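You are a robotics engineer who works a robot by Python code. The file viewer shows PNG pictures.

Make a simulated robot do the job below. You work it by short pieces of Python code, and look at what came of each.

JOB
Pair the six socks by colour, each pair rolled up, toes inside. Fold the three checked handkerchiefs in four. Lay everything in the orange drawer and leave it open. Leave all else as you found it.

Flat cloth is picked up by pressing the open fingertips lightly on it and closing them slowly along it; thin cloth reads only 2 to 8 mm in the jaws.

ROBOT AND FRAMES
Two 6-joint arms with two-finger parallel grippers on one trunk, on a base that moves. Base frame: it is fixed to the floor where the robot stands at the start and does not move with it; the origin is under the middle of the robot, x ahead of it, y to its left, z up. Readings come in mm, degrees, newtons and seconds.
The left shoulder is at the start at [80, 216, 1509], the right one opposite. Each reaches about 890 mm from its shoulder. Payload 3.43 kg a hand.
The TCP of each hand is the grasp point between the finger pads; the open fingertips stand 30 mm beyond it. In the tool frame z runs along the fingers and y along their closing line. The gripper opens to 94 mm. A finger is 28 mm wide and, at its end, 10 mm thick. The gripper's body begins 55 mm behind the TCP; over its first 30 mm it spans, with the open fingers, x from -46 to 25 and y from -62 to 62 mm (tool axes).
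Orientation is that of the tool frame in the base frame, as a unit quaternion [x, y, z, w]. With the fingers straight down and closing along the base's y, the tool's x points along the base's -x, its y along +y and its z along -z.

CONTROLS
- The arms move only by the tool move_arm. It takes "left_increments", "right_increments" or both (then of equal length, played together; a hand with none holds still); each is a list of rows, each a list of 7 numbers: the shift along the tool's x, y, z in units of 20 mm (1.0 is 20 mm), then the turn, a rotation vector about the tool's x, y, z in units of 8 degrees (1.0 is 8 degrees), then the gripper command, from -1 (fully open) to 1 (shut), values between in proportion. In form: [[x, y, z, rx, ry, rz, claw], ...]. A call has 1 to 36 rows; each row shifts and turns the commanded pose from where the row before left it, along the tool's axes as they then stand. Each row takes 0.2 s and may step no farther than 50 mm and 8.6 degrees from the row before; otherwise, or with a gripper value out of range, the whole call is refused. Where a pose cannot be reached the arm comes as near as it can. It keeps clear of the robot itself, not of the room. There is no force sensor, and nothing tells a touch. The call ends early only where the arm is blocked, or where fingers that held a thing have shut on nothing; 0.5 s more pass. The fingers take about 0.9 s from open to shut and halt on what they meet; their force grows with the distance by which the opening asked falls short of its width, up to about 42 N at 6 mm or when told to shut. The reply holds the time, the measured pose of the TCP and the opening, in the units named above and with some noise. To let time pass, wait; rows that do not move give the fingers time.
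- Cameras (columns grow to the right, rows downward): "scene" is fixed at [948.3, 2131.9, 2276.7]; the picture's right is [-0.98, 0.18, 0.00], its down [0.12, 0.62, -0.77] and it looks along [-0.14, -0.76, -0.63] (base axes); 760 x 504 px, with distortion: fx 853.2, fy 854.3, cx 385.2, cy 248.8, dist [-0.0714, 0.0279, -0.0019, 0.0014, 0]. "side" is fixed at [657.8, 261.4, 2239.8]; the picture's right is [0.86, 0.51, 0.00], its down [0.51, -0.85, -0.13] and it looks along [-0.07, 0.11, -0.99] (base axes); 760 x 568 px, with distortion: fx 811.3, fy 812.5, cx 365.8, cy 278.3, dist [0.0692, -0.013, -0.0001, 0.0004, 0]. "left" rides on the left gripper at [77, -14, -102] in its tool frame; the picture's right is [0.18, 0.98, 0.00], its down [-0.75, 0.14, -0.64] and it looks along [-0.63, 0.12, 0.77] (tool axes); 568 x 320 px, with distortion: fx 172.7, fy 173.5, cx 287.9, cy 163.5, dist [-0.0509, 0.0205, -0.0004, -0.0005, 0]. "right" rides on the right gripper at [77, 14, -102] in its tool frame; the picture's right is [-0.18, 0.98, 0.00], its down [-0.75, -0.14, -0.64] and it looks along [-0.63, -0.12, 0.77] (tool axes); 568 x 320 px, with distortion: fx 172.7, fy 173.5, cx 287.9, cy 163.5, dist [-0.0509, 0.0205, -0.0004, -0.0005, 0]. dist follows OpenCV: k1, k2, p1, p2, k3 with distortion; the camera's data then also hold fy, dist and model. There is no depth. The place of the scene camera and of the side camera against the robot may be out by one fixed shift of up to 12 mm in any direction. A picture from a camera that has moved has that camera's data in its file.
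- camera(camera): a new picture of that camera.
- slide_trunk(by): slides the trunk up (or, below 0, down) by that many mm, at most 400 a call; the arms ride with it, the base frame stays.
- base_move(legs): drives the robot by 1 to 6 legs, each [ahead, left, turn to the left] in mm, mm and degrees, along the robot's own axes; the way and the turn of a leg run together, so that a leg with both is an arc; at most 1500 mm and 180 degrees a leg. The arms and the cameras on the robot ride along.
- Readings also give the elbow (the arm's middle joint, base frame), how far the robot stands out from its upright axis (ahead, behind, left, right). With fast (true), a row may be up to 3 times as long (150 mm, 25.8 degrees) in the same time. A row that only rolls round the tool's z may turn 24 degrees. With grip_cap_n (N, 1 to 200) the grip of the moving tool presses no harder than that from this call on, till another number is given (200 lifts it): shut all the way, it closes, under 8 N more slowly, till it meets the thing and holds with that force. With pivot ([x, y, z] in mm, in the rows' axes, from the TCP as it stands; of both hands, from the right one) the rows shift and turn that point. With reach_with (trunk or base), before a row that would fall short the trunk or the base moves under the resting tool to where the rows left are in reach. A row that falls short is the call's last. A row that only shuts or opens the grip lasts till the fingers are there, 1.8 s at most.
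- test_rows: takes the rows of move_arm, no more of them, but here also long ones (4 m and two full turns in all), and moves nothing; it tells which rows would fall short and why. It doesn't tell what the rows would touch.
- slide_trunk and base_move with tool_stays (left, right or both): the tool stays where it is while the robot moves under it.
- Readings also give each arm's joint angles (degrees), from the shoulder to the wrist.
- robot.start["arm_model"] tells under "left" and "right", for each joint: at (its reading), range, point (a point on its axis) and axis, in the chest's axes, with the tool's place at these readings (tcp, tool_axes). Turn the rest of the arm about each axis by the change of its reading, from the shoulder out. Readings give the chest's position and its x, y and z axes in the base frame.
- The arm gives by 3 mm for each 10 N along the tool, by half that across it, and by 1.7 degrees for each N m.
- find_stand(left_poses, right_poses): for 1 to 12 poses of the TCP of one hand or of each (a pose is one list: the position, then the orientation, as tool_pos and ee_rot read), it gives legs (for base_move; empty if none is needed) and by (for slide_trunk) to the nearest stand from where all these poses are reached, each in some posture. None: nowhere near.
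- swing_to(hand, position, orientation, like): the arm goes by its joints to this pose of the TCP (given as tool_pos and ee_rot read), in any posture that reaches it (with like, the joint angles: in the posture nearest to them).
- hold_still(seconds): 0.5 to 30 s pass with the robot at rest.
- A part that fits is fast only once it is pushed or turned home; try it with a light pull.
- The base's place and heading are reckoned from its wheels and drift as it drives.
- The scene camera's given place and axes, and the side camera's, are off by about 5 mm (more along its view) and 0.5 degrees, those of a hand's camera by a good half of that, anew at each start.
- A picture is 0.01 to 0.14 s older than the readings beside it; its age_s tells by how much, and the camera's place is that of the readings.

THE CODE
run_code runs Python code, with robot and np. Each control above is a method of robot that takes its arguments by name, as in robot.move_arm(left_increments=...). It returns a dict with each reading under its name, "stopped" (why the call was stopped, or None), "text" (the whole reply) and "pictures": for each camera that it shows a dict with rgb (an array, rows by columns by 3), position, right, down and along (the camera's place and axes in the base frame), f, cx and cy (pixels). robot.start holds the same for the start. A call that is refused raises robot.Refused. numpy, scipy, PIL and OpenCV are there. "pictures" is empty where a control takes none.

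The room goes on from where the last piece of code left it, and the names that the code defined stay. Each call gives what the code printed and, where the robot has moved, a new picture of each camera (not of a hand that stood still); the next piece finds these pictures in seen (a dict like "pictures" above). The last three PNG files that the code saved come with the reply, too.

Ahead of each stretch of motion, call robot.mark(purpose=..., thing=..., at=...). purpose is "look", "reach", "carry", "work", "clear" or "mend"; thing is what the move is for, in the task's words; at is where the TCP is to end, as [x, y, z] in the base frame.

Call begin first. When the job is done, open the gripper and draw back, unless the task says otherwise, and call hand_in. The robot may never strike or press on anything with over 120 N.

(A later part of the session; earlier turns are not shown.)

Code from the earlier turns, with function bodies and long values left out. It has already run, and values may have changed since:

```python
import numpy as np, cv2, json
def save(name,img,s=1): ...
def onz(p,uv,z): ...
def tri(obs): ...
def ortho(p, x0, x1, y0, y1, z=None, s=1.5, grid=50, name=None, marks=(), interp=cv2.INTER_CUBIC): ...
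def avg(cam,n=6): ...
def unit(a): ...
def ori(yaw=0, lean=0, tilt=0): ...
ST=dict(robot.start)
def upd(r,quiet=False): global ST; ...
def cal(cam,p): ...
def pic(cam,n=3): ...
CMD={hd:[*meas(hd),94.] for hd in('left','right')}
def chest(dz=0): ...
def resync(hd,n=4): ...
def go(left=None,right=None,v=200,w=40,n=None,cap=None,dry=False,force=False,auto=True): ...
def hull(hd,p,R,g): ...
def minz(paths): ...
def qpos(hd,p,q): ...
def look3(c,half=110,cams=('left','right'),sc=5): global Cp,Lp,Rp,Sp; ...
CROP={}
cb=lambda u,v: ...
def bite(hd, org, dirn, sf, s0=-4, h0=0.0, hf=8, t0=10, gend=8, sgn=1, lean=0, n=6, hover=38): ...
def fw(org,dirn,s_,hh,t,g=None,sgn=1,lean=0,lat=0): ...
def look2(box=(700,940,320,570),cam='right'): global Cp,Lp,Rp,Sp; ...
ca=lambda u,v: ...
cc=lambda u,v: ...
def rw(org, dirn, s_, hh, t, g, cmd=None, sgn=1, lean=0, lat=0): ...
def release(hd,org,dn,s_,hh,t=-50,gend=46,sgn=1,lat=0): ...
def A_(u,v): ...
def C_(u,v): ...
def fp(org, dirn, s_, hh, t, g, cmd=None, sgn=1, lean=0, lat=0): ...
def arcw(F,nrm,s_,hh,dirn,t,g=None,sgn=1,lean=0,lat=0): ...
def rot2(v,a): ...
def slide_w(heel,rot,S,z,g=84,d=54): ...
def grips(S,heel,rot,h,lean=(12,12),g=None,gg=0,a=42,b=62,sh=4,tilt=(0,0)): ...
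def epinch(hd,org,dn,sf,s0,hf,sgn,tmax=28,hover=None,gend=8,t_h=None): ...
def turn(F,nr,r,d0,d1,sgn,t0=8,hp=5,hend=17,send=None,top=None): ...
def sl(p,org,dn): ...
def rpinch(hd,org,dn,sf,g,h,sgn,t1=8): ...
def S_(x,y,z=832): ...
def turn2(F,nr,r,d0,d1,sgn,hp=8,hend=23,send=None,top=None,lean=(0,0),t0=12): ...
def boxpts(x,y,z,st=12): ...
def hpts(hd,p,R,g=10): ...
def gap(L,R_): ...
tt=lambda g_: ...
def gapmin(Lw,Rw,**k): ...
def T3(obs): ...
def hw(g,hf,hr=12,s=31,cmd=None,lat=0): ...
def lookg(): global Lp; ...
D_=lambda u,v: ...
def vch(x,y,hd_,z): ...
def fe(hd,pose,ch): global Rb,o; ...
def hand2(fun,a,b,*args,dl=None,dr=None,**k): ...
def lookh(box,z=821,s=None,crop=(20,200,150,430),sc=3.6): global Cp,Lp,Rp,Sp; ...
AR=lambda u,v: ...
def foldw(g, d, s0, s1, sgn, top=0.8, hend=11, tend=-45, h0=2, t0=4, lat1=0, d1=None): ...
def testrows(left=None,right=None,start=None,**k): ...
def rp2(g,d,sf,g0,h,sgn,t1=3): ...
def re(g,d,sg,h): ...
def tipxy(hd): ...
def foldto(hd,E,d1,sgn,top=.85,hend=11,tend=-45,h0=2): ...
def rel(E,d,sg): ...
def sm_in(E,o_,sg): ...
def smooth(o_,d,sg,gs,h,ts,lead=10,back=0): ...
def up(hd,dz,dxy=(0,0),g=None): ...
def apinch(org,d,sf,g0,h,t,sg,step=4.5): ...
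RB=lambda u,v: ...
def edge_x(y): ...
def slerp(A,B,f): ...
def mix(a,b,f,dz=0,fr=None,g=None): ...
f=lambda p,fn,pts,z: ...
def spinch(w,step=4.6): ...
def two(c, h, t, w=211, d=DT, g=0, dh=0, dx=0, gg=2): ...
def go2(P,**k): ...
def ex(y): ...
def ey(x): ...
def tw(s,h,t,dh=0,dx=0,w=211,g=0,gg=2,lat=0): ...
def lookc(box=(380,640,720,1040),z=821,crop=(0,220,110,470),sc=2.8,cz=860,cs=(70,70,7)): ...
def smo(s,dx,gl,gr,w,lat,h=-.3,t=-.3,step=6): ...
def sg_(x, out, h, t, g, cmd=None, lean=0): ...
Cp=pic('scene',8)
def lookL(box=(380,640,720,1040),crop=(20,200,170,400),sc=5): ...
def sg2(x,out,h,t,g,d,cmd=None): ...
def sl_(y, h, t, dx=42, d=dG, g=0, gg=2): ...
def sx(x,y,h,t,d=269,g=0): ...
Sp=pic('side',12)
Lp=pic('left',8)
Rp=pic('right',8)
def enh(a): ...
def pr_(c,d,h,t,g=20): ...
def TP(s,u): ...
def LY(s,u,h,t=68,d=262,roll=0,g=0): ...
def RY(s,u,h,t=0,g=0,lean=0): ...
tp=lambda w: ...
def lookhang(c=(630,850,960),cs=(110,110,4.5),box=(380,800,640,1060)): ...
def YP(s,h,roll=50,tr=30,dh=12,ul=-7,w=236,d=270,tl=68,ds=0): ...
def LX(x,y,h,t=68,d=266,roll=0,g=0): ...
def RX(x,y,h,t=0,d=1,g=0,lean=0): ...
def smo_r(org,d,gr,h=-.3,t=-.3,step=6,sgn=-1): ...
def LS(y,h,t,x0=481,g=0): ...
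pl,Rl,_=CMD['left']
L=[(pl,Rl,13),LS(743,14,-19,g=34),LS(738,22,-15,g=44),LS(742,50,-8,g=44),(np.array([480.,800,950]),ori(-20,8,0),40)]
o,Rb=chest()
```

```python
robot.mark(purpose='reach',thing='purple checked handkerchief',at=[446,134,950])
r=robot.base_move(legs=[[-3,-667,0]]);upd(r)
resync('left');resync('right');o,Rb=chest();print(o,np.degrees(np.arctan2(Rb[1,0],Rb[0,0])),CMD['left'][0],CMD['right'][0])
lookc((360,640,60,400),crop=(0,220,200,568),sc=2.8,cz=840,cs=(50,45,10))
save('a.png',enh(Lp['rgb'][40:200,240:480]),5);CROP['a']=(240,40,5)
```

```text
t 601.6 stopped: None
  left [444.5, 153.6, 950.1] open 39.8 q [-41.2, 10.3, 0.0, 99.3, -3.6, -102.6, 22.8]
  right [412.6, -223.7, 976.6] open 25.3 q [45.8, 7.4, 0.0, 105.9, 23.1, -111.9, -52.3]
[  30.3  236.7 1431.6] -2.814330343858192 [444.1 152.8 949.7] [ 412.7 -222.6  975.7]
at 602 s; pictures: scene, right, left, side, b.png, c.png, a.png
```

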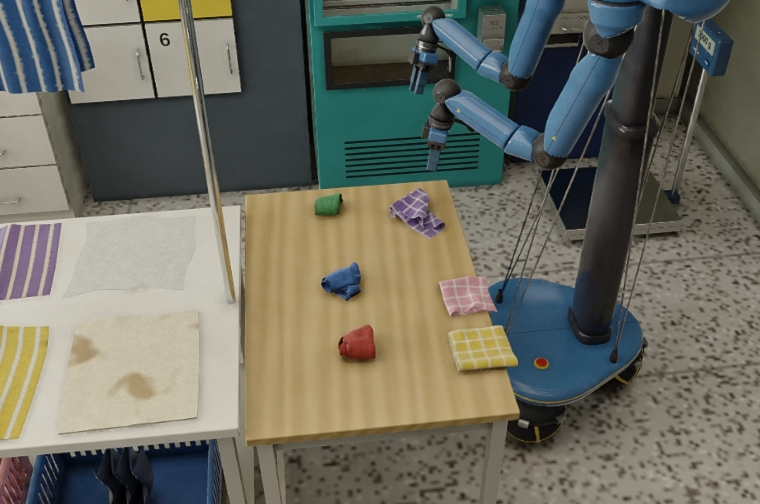

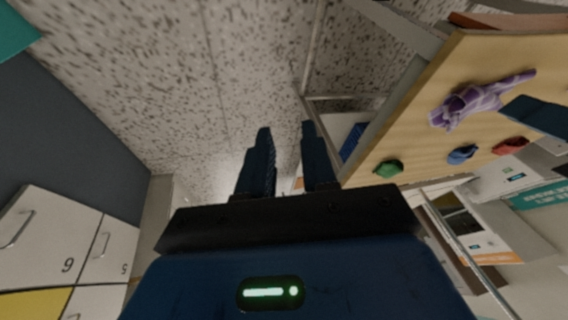

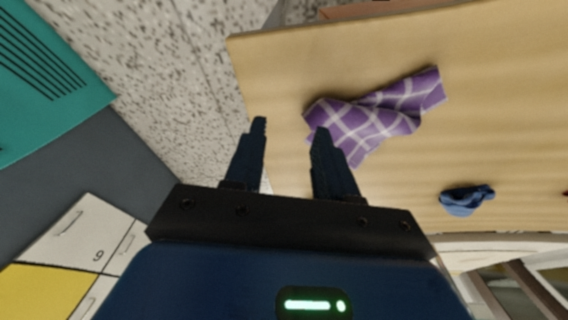

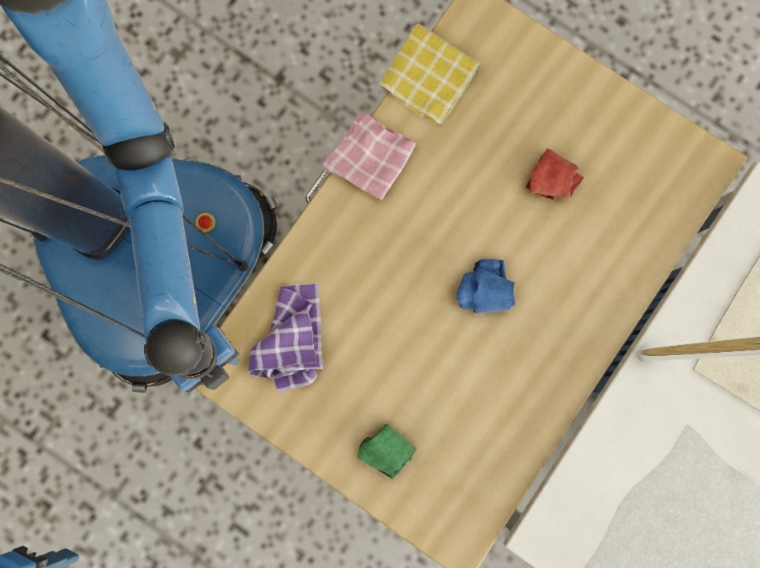

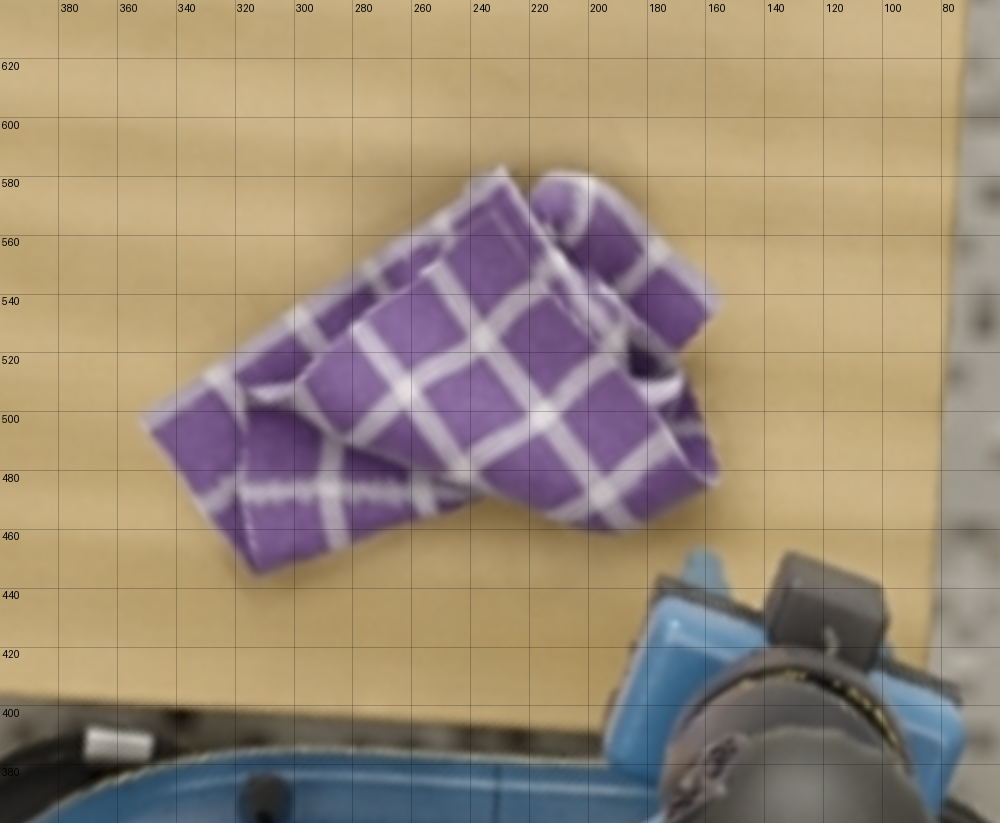

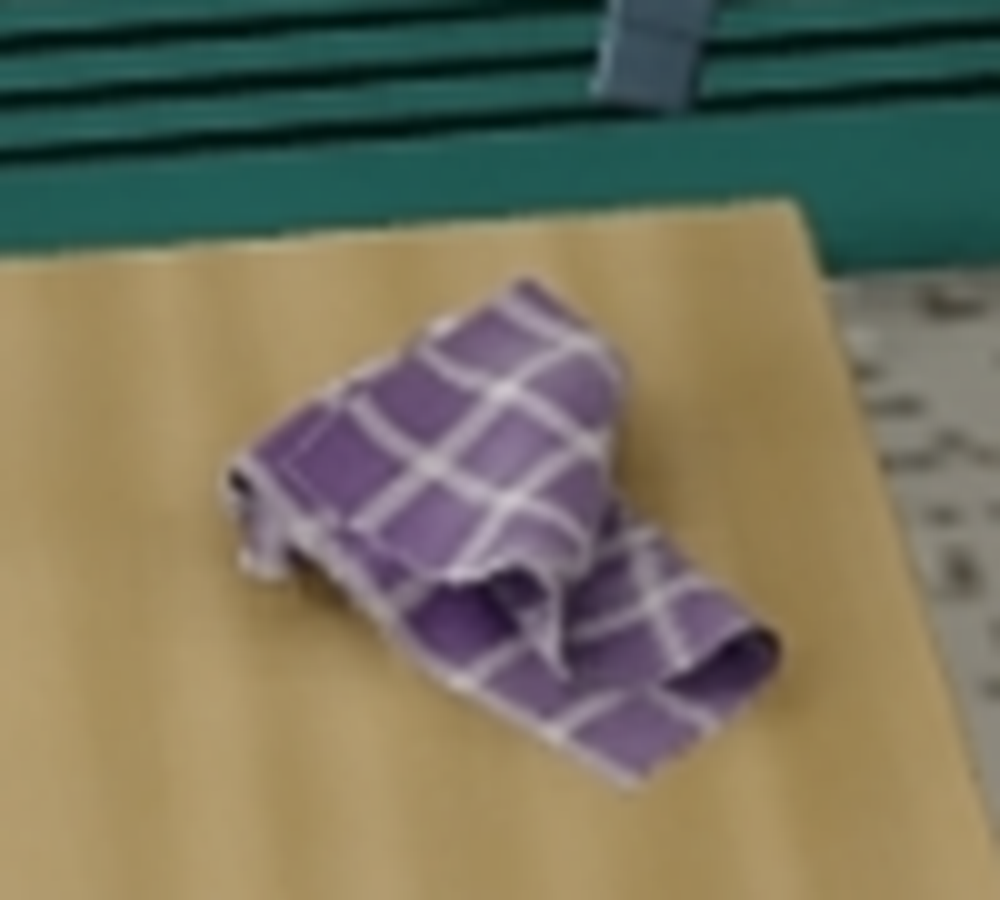

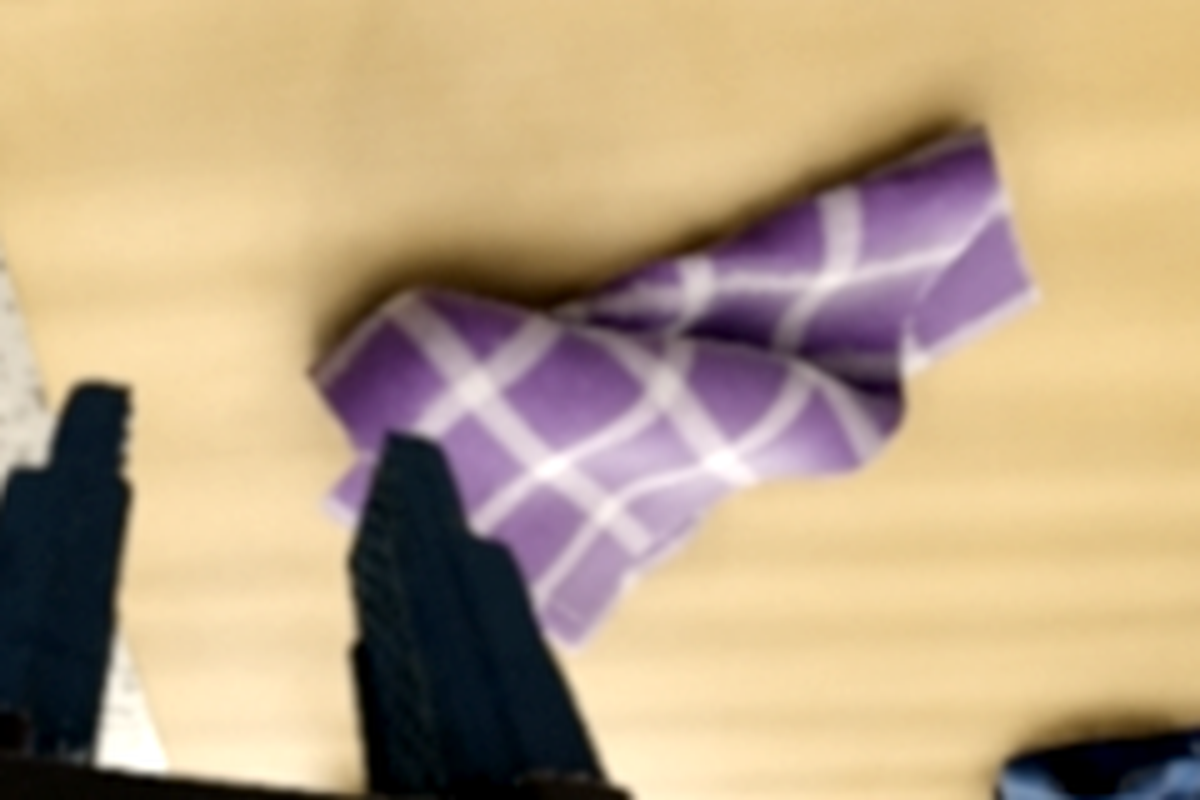

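```python
print('A',f(Lp,A_,[(1042,295)],822),'B',f(Lp,A_,[(322,503)],822),tri([(Lp,A_(322,503)),(Sp,S_(537,155,821))]),tri([(Lp,A_(1042,295)),(Sp,S_(498,353,821))]))
print('corner L',onz(Lp,(226.5,38.5),820).round(1),'R',onz(Rp,(458,32),820).round(1))
Rp=pic('right',8)
save('a.png',enh(Rp['rgb'][55:145,415:545]),9);CROP['a']=(415,55,9)
ortho(Sp,450,610,130,290,z=822,s=6.2,grid=10,name='b.png');pass
```

```text
A [[497.7, 358.2]] B [[539.2, 161.6]] (array([537.2, 158.5, 824.7]), [np.float64(3.2), np.float64(3.2)]) (array([497. , 354.1, 824.9]), [np.float64(2.0), np.float64(2.0)])
corner L [388.6  94.9 820. ] R [385.5  70.8 820. ]
at 602 s; pictures: a.png, b.png
```

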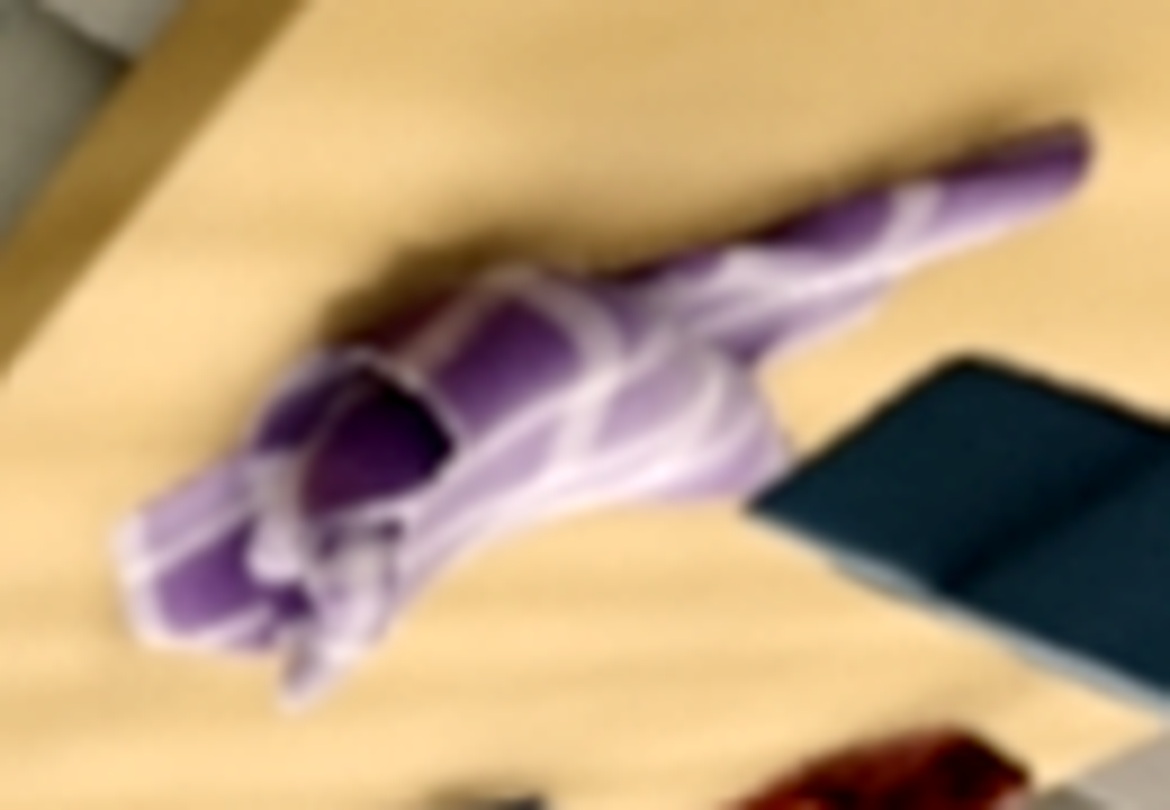

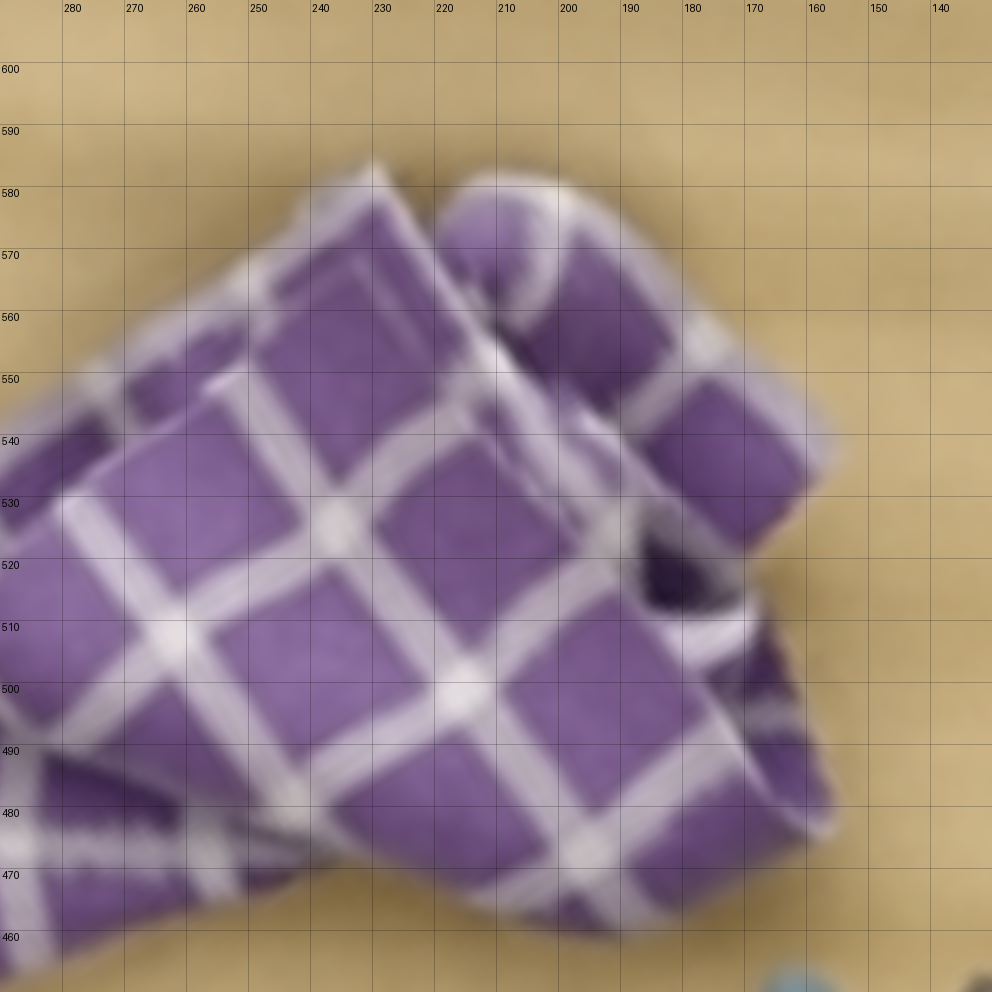

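```python
OFF=np.array([1.5,6.3,0])
def pic(cam,n=3):
    p=cal(cam,avg(cam,n))
    if cam in('side','scene'):p=dict(p);p['position']=np.array(p['position'],float)+OFF
    return p
Sp=pic('side',4);Lp=pic('left',4);Rp=pic('right',6)
# the table's right and near edges, as the left hand camera and the side camera see them
for nm,p in(('L',Lp),('S',Sp),('R',Rp)):
    im=ortho(p,400,620,60,120,z=820,s=3).astype(float);b=im[...,0]-im[...,2]
    out=[]
    for x in(420,450,480,510,540,570,600):
        r=int((620-x)*3);pr=cv2.GaussianBlur((im.sum(2) if nm=='R' else b)[r-6:r+6].mean(0)[None],(0,0),2)[0];k=np.argmin(np.gradient(pr));out.append(round(120-(k+.5)/3,1))
    print(nm,out)
CROP['a']=(415,55,9)
print(tri([(Rp,A_(112,535)),(Sp,S_(538.5,161.3,821))]),tri([(Rp,A_(135,580)),(Sp,S_(556.5,183.3,821))]),tri([(Rp,A_(150,640)),(Sp,S_(579.5,206.3,821))]))
```

```text
L [np.float64(89.8), np.float64(88.2), np.float64(86.5), np.float64(103.8), np.float64(95.8), np.float64(84.2), np.float64(77.8)]
S [np.float64(90.2), np.float64(88.2), np.float64(86.5), np.float64(84.8), np.float64(83.2), np.float64(81.2), np.float64(79.2)]
R [np.float64(87.2), np.float64(84.8), np.float64(83.5), np.float64(80.8), np.float64(80.2), np.float64(77.2), np.float64(75.8)]
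(array([541.1, 159.9, 822.1]), [np.float64(2.9), np.float64(2.9)]) (array([558.6, 182.2, 823. ]), [np.float64(2.3), np.float64(2.3)]) (array([581.3, 205.5, 826.1]), [np.float64(1.8), np.float64(1.8)])
at 602 s; pictures: none, as the robot has not moved
```

```python
def ry(x): return 90-.06*(x-420)
def prR(c,d,h,t,g=20): return rw(c,d,0,h,t,g,None,1)
cB=np.array([548.6,184.0])
a0=tuple(CMD['right']);w1=prR(cB-unit(54)*22,54,34,52);w2=prR(cB-unit(54)*3,54,11,52);w3=prR(cB,54,6,52)
Rw=[mix(a0,w1,.55,dz=0,g=20),w1,w2,w3]
l0=tuple(CMD['left']);lh=(np.array([500.,400,935]),ori(-45,6,0),40)
L=[mix(l0,lh,.75),lh,lh,lh];n=[None,None,2,2]
print(gapmin(L,Rw,n=n));go(left=L,right=Rw,n=n,dry=True)
assert gapmin(L,Rw,n=n).min()>60
robot.mark(purpose='reach',thing='purple checked handkerchief',at=w3[0].round().tolist())
go(left=L,right=Rw,n=n)
lookc((380,660,60,400),crop=(0,200,170,450),sc=3.4,cz=840,cs=(55,50,9))
```

```text
[259. 266. 272. 273. 267. 255. 237. 216. 195. 178. 169. 163. 162. 161. 161.]
left rows 15 err 0.3@8 qmin [ -40.    2.  100.   -3. -104.  -39.] qmax [  -2.    9.  108.    4. -103.   18.] dq 9.0 elbowz 1071
right rows 15 err 0.3@12 qmin [  -6.   -5.   80.   26. -112.  -47.] qmax [ 45.   7. 105.  49. -53.  21.] dq 9.0 elbowz 1067
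left rows 15 err 0.3@8 qmin [ -40.    2.  100.   -3. -104.  -39.] qmax [  -2.    9.  108.    4. -103.   18.] dq 9.0 elbowz 1071
right rows 15 err 0.3@12 qmin [  -6.   -5.   80.   26. -112.  -47.] qmax [ 45.   7. 105.  49. -53.  21.] dq 9.0 elbowz 1067
  left t 604.9 [499.6 402.1 935.2] dev [-0.4  2.1  0.2] rot 0.2 open 39.8 q [  -2.    2.  106.    4. -104.  -39.] chest z 1431.7
  right t 604.9 [537.3 169.8 855.8] dev [-1.  -0.1  3.5] rot 0.1 open 19.2 q [ -6.  -0.  81.  49. -54.  19.] chest z 1431.7
at 605 s; pictures: scene, right, left, side, a.png, b.png, c.png
```

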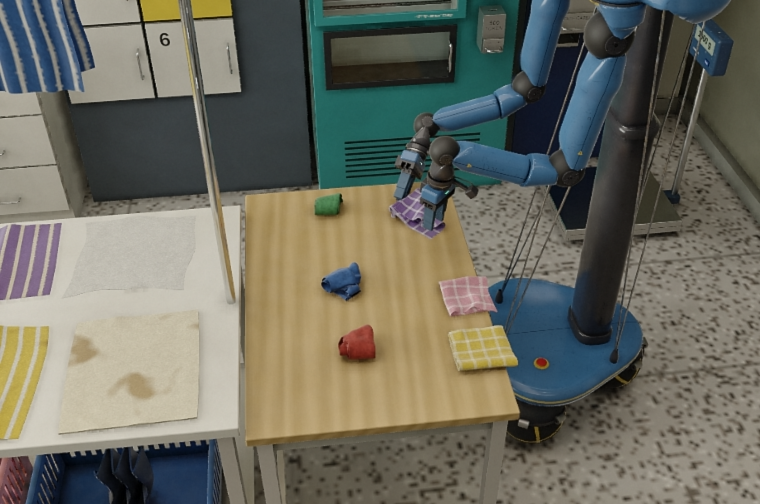

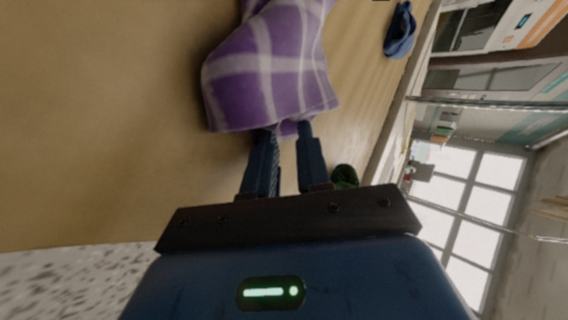

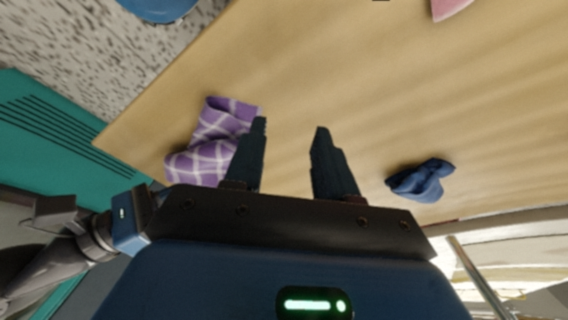

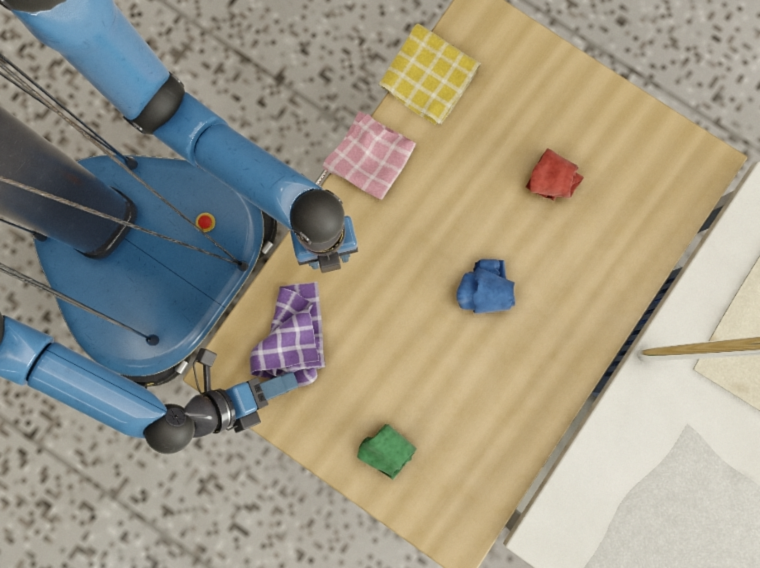

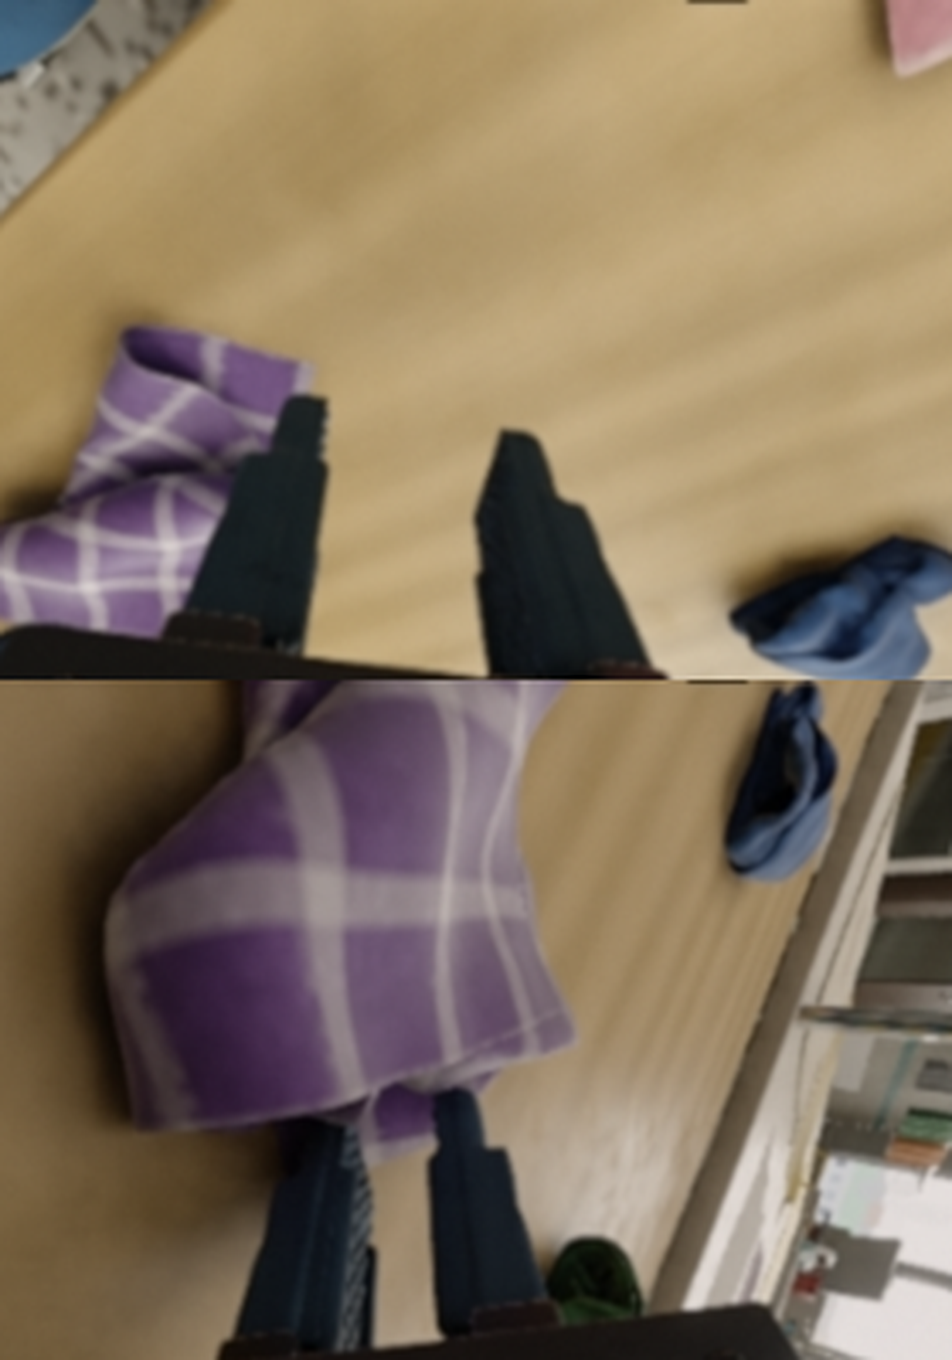

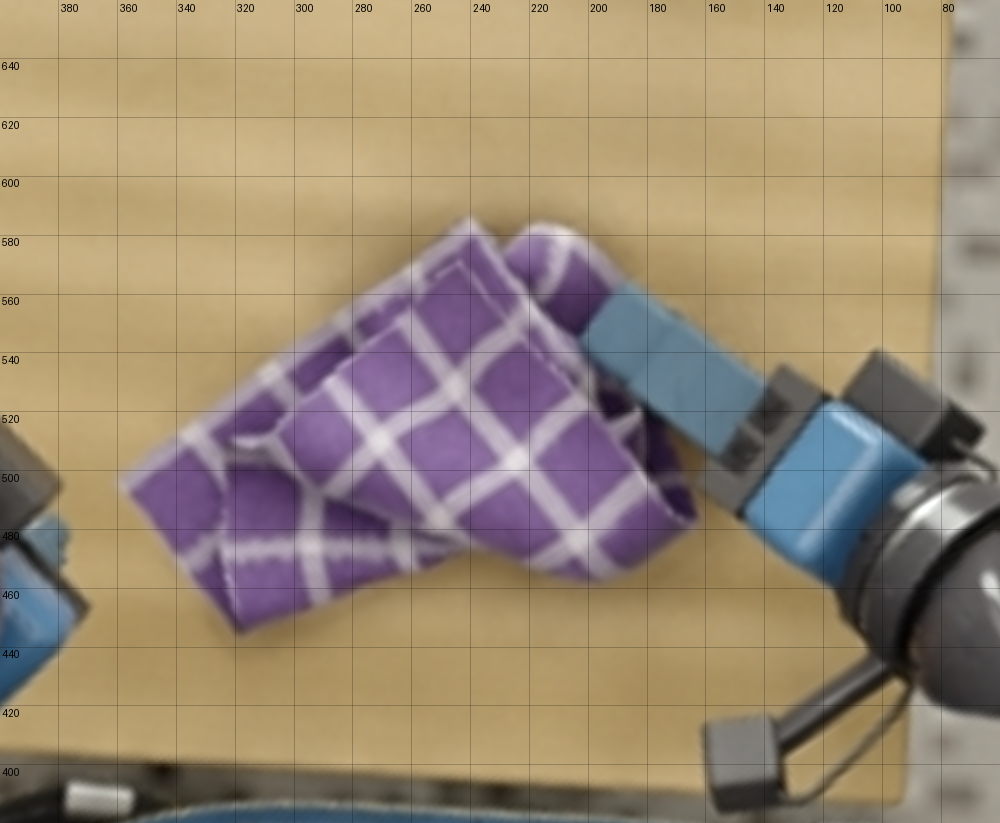

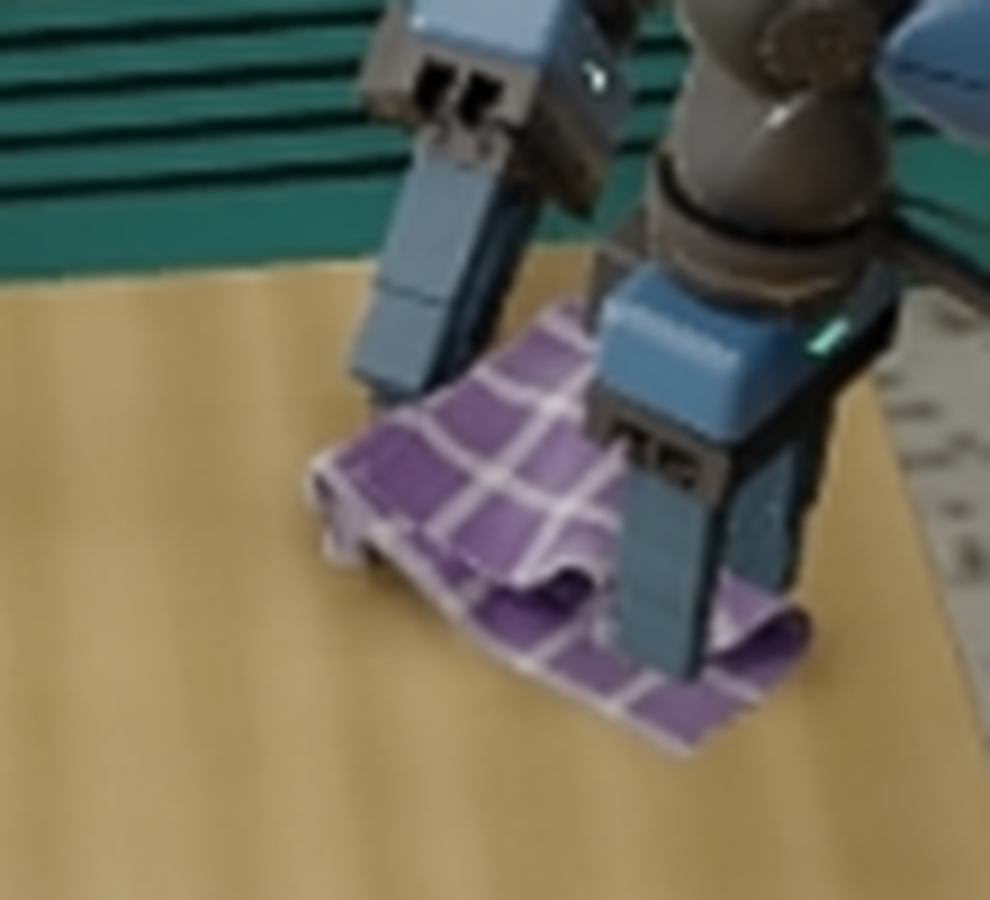

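```python
Rw=[prR(cB+[0,-10],54,6.6,52),prR((548,125),60,7,55),prR((546,86.5),66,7,58)]
robot.mark(purpose='work',thing='purple checked handkerchief',at=Rw[-1][0].round().tolist())
go(right=Rw,n=[1,3,3])
lookc((380,680,30,390),crop=(0,200,170,450),sc=3.4,cz=840,cs=(55,50,9))
```

```text
right rows 7 err 0.2@0 qmin [ -4.   0.  67.  50. -76.  -9.] qmax [ 14.   8.  80.  60. -55.  17.] dq 5.0 elbowz 1070
  right t 606.5 [537.8  69.1 854.2] dev [-0.   1.   2.8] rot 0.3 open 19.1 q [ 14.   8.  68.  60. -76.  -9.] chest z 1431.6
at 607 s; pictures: scene, right, side, a.png, b.png, c.png
```

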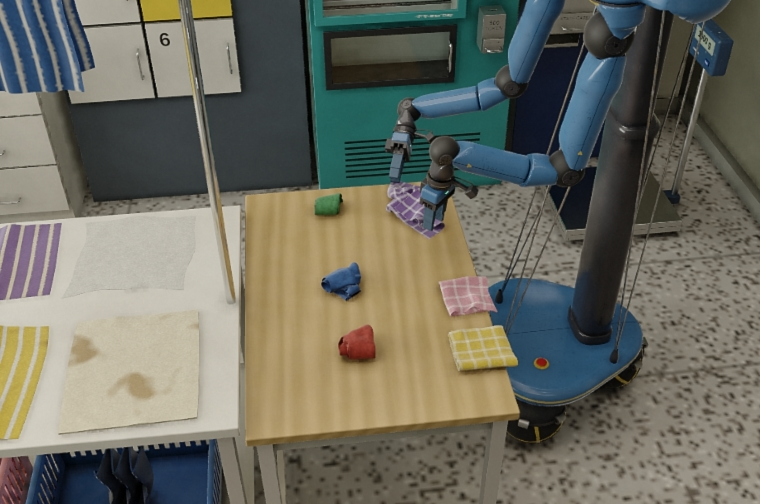

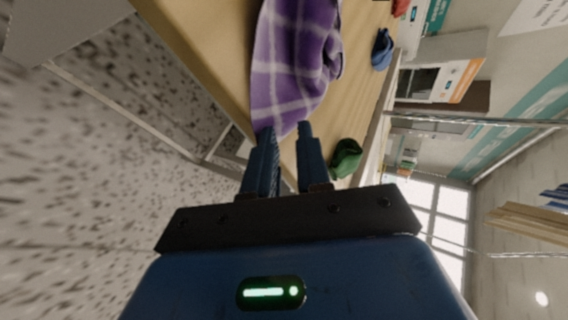

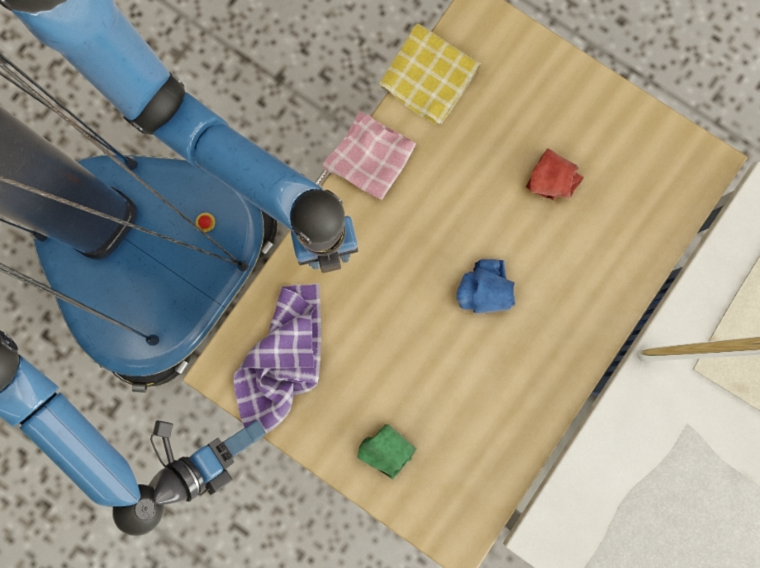

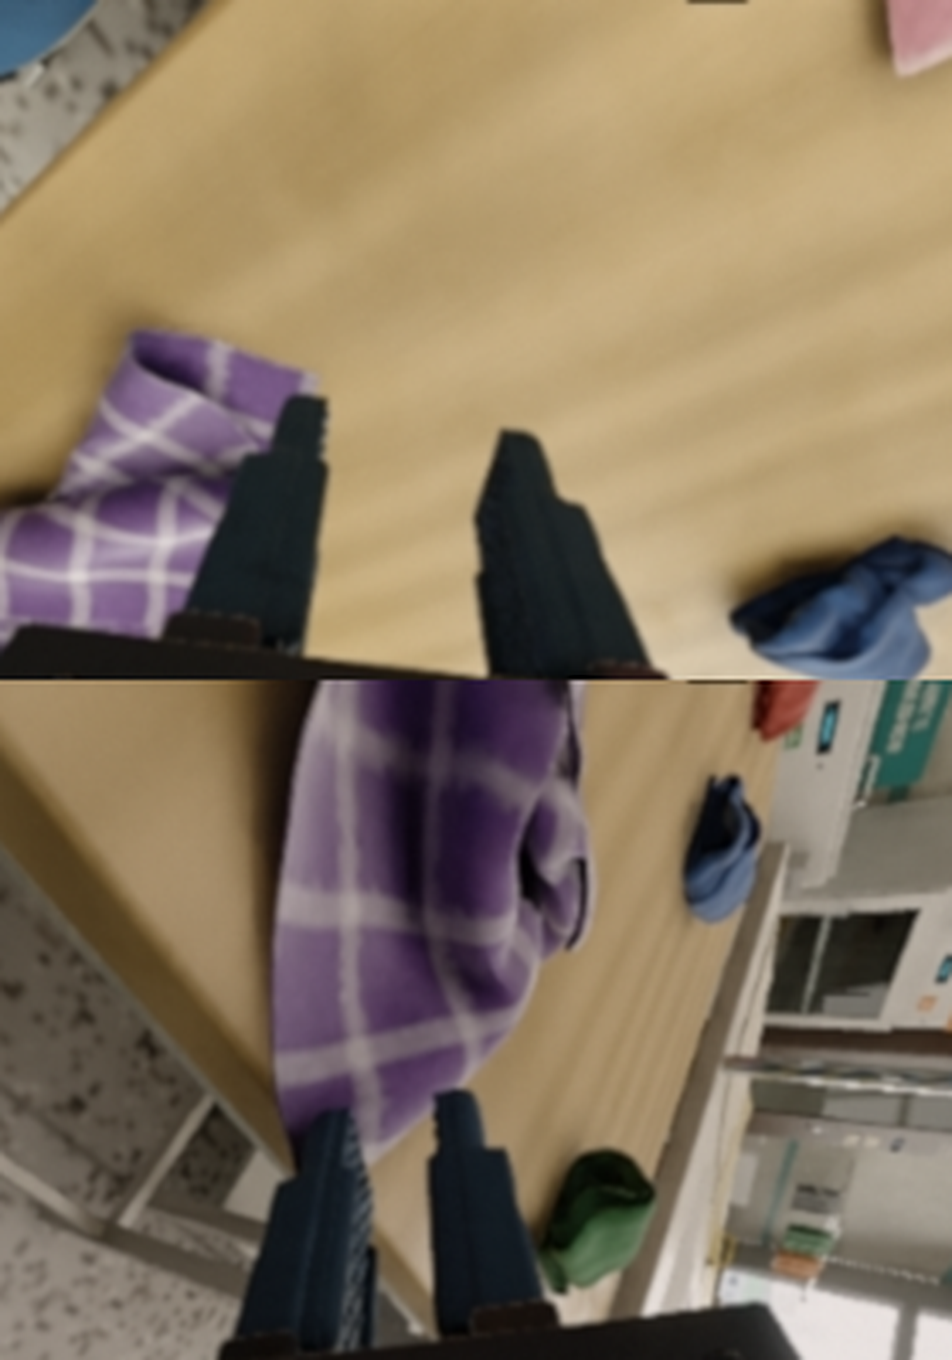

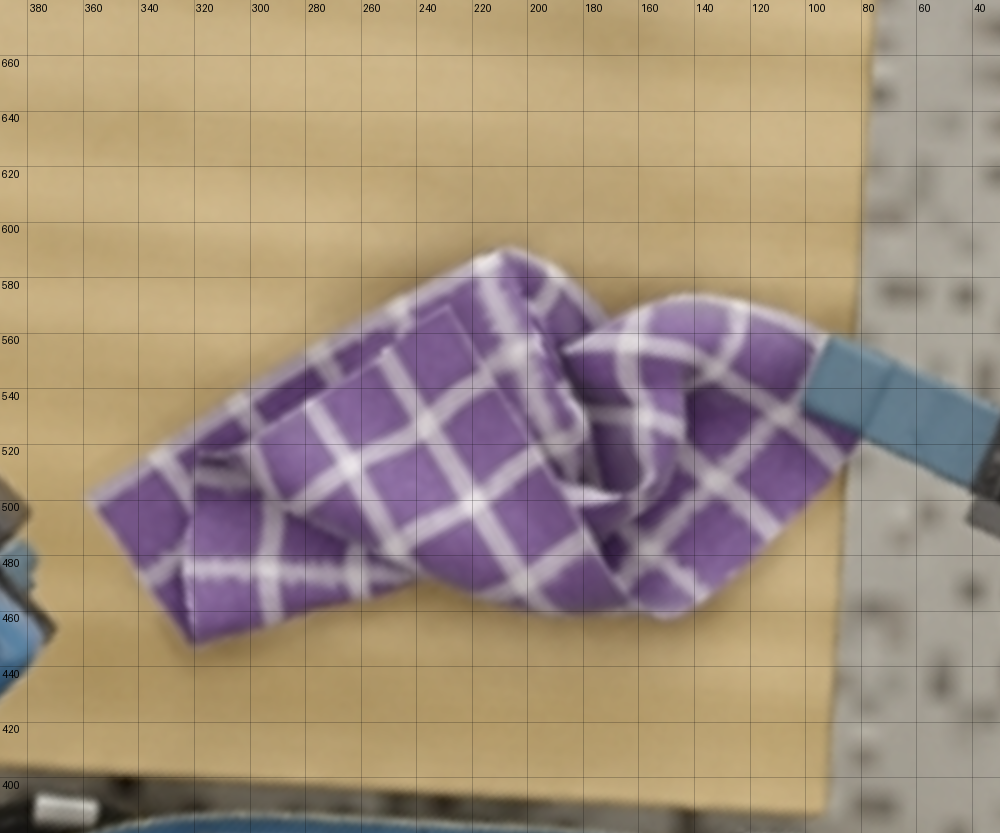

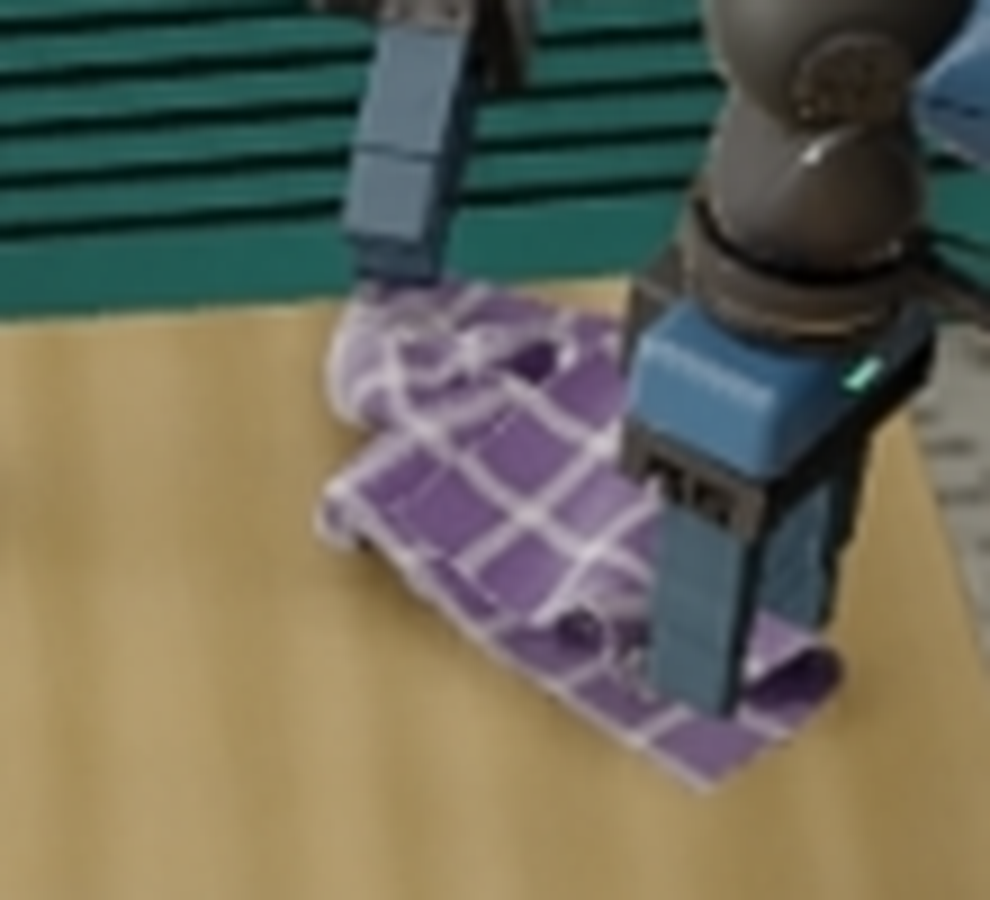

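```python
def sgR(x,out,h,t,g,d,cmd=None):
    w=fw((x,ry(x)),d,-out,h,t,g,1);return (w[0],w[1],g if cmd is None else cmd)
Rw=[prR((545.5,85),66,16,58,22),sgR(545,37,17,65,34,72),sgR(545,37,3,68,36,76)]
robot.mark(purpose='reach',thing='purple checked handkerchief',at=Rw[-1][0].round().tolist())
go(right=Rw,n=[2,3,2])
lookc((440,640,30,230),crop=(20,200,170,400),sc=3.6,cz=840,cs=(55,50,9))
save('a.png',Rp['rgb'][20:200,170:400],5);CROP['a']=(170,20,5)
```

```text
right rows 7 err 0.1@6 qmin [ 14.   7.  33.  60. -87. -35.] qmax [ 23.  24.  70.  65. -77.  -7.] dq 11.0 elbowz 1077
  right t 608.4 [528.8  19.5 836.1] dev [-0.5 -0.1  1.9] rot 0.3 open 34.4 q [ 23.  23.  36.  65. -88. -33.] chest z 1431.6
at 608 s; pictures: scene, right, side, b.png, c.png, a.png
```

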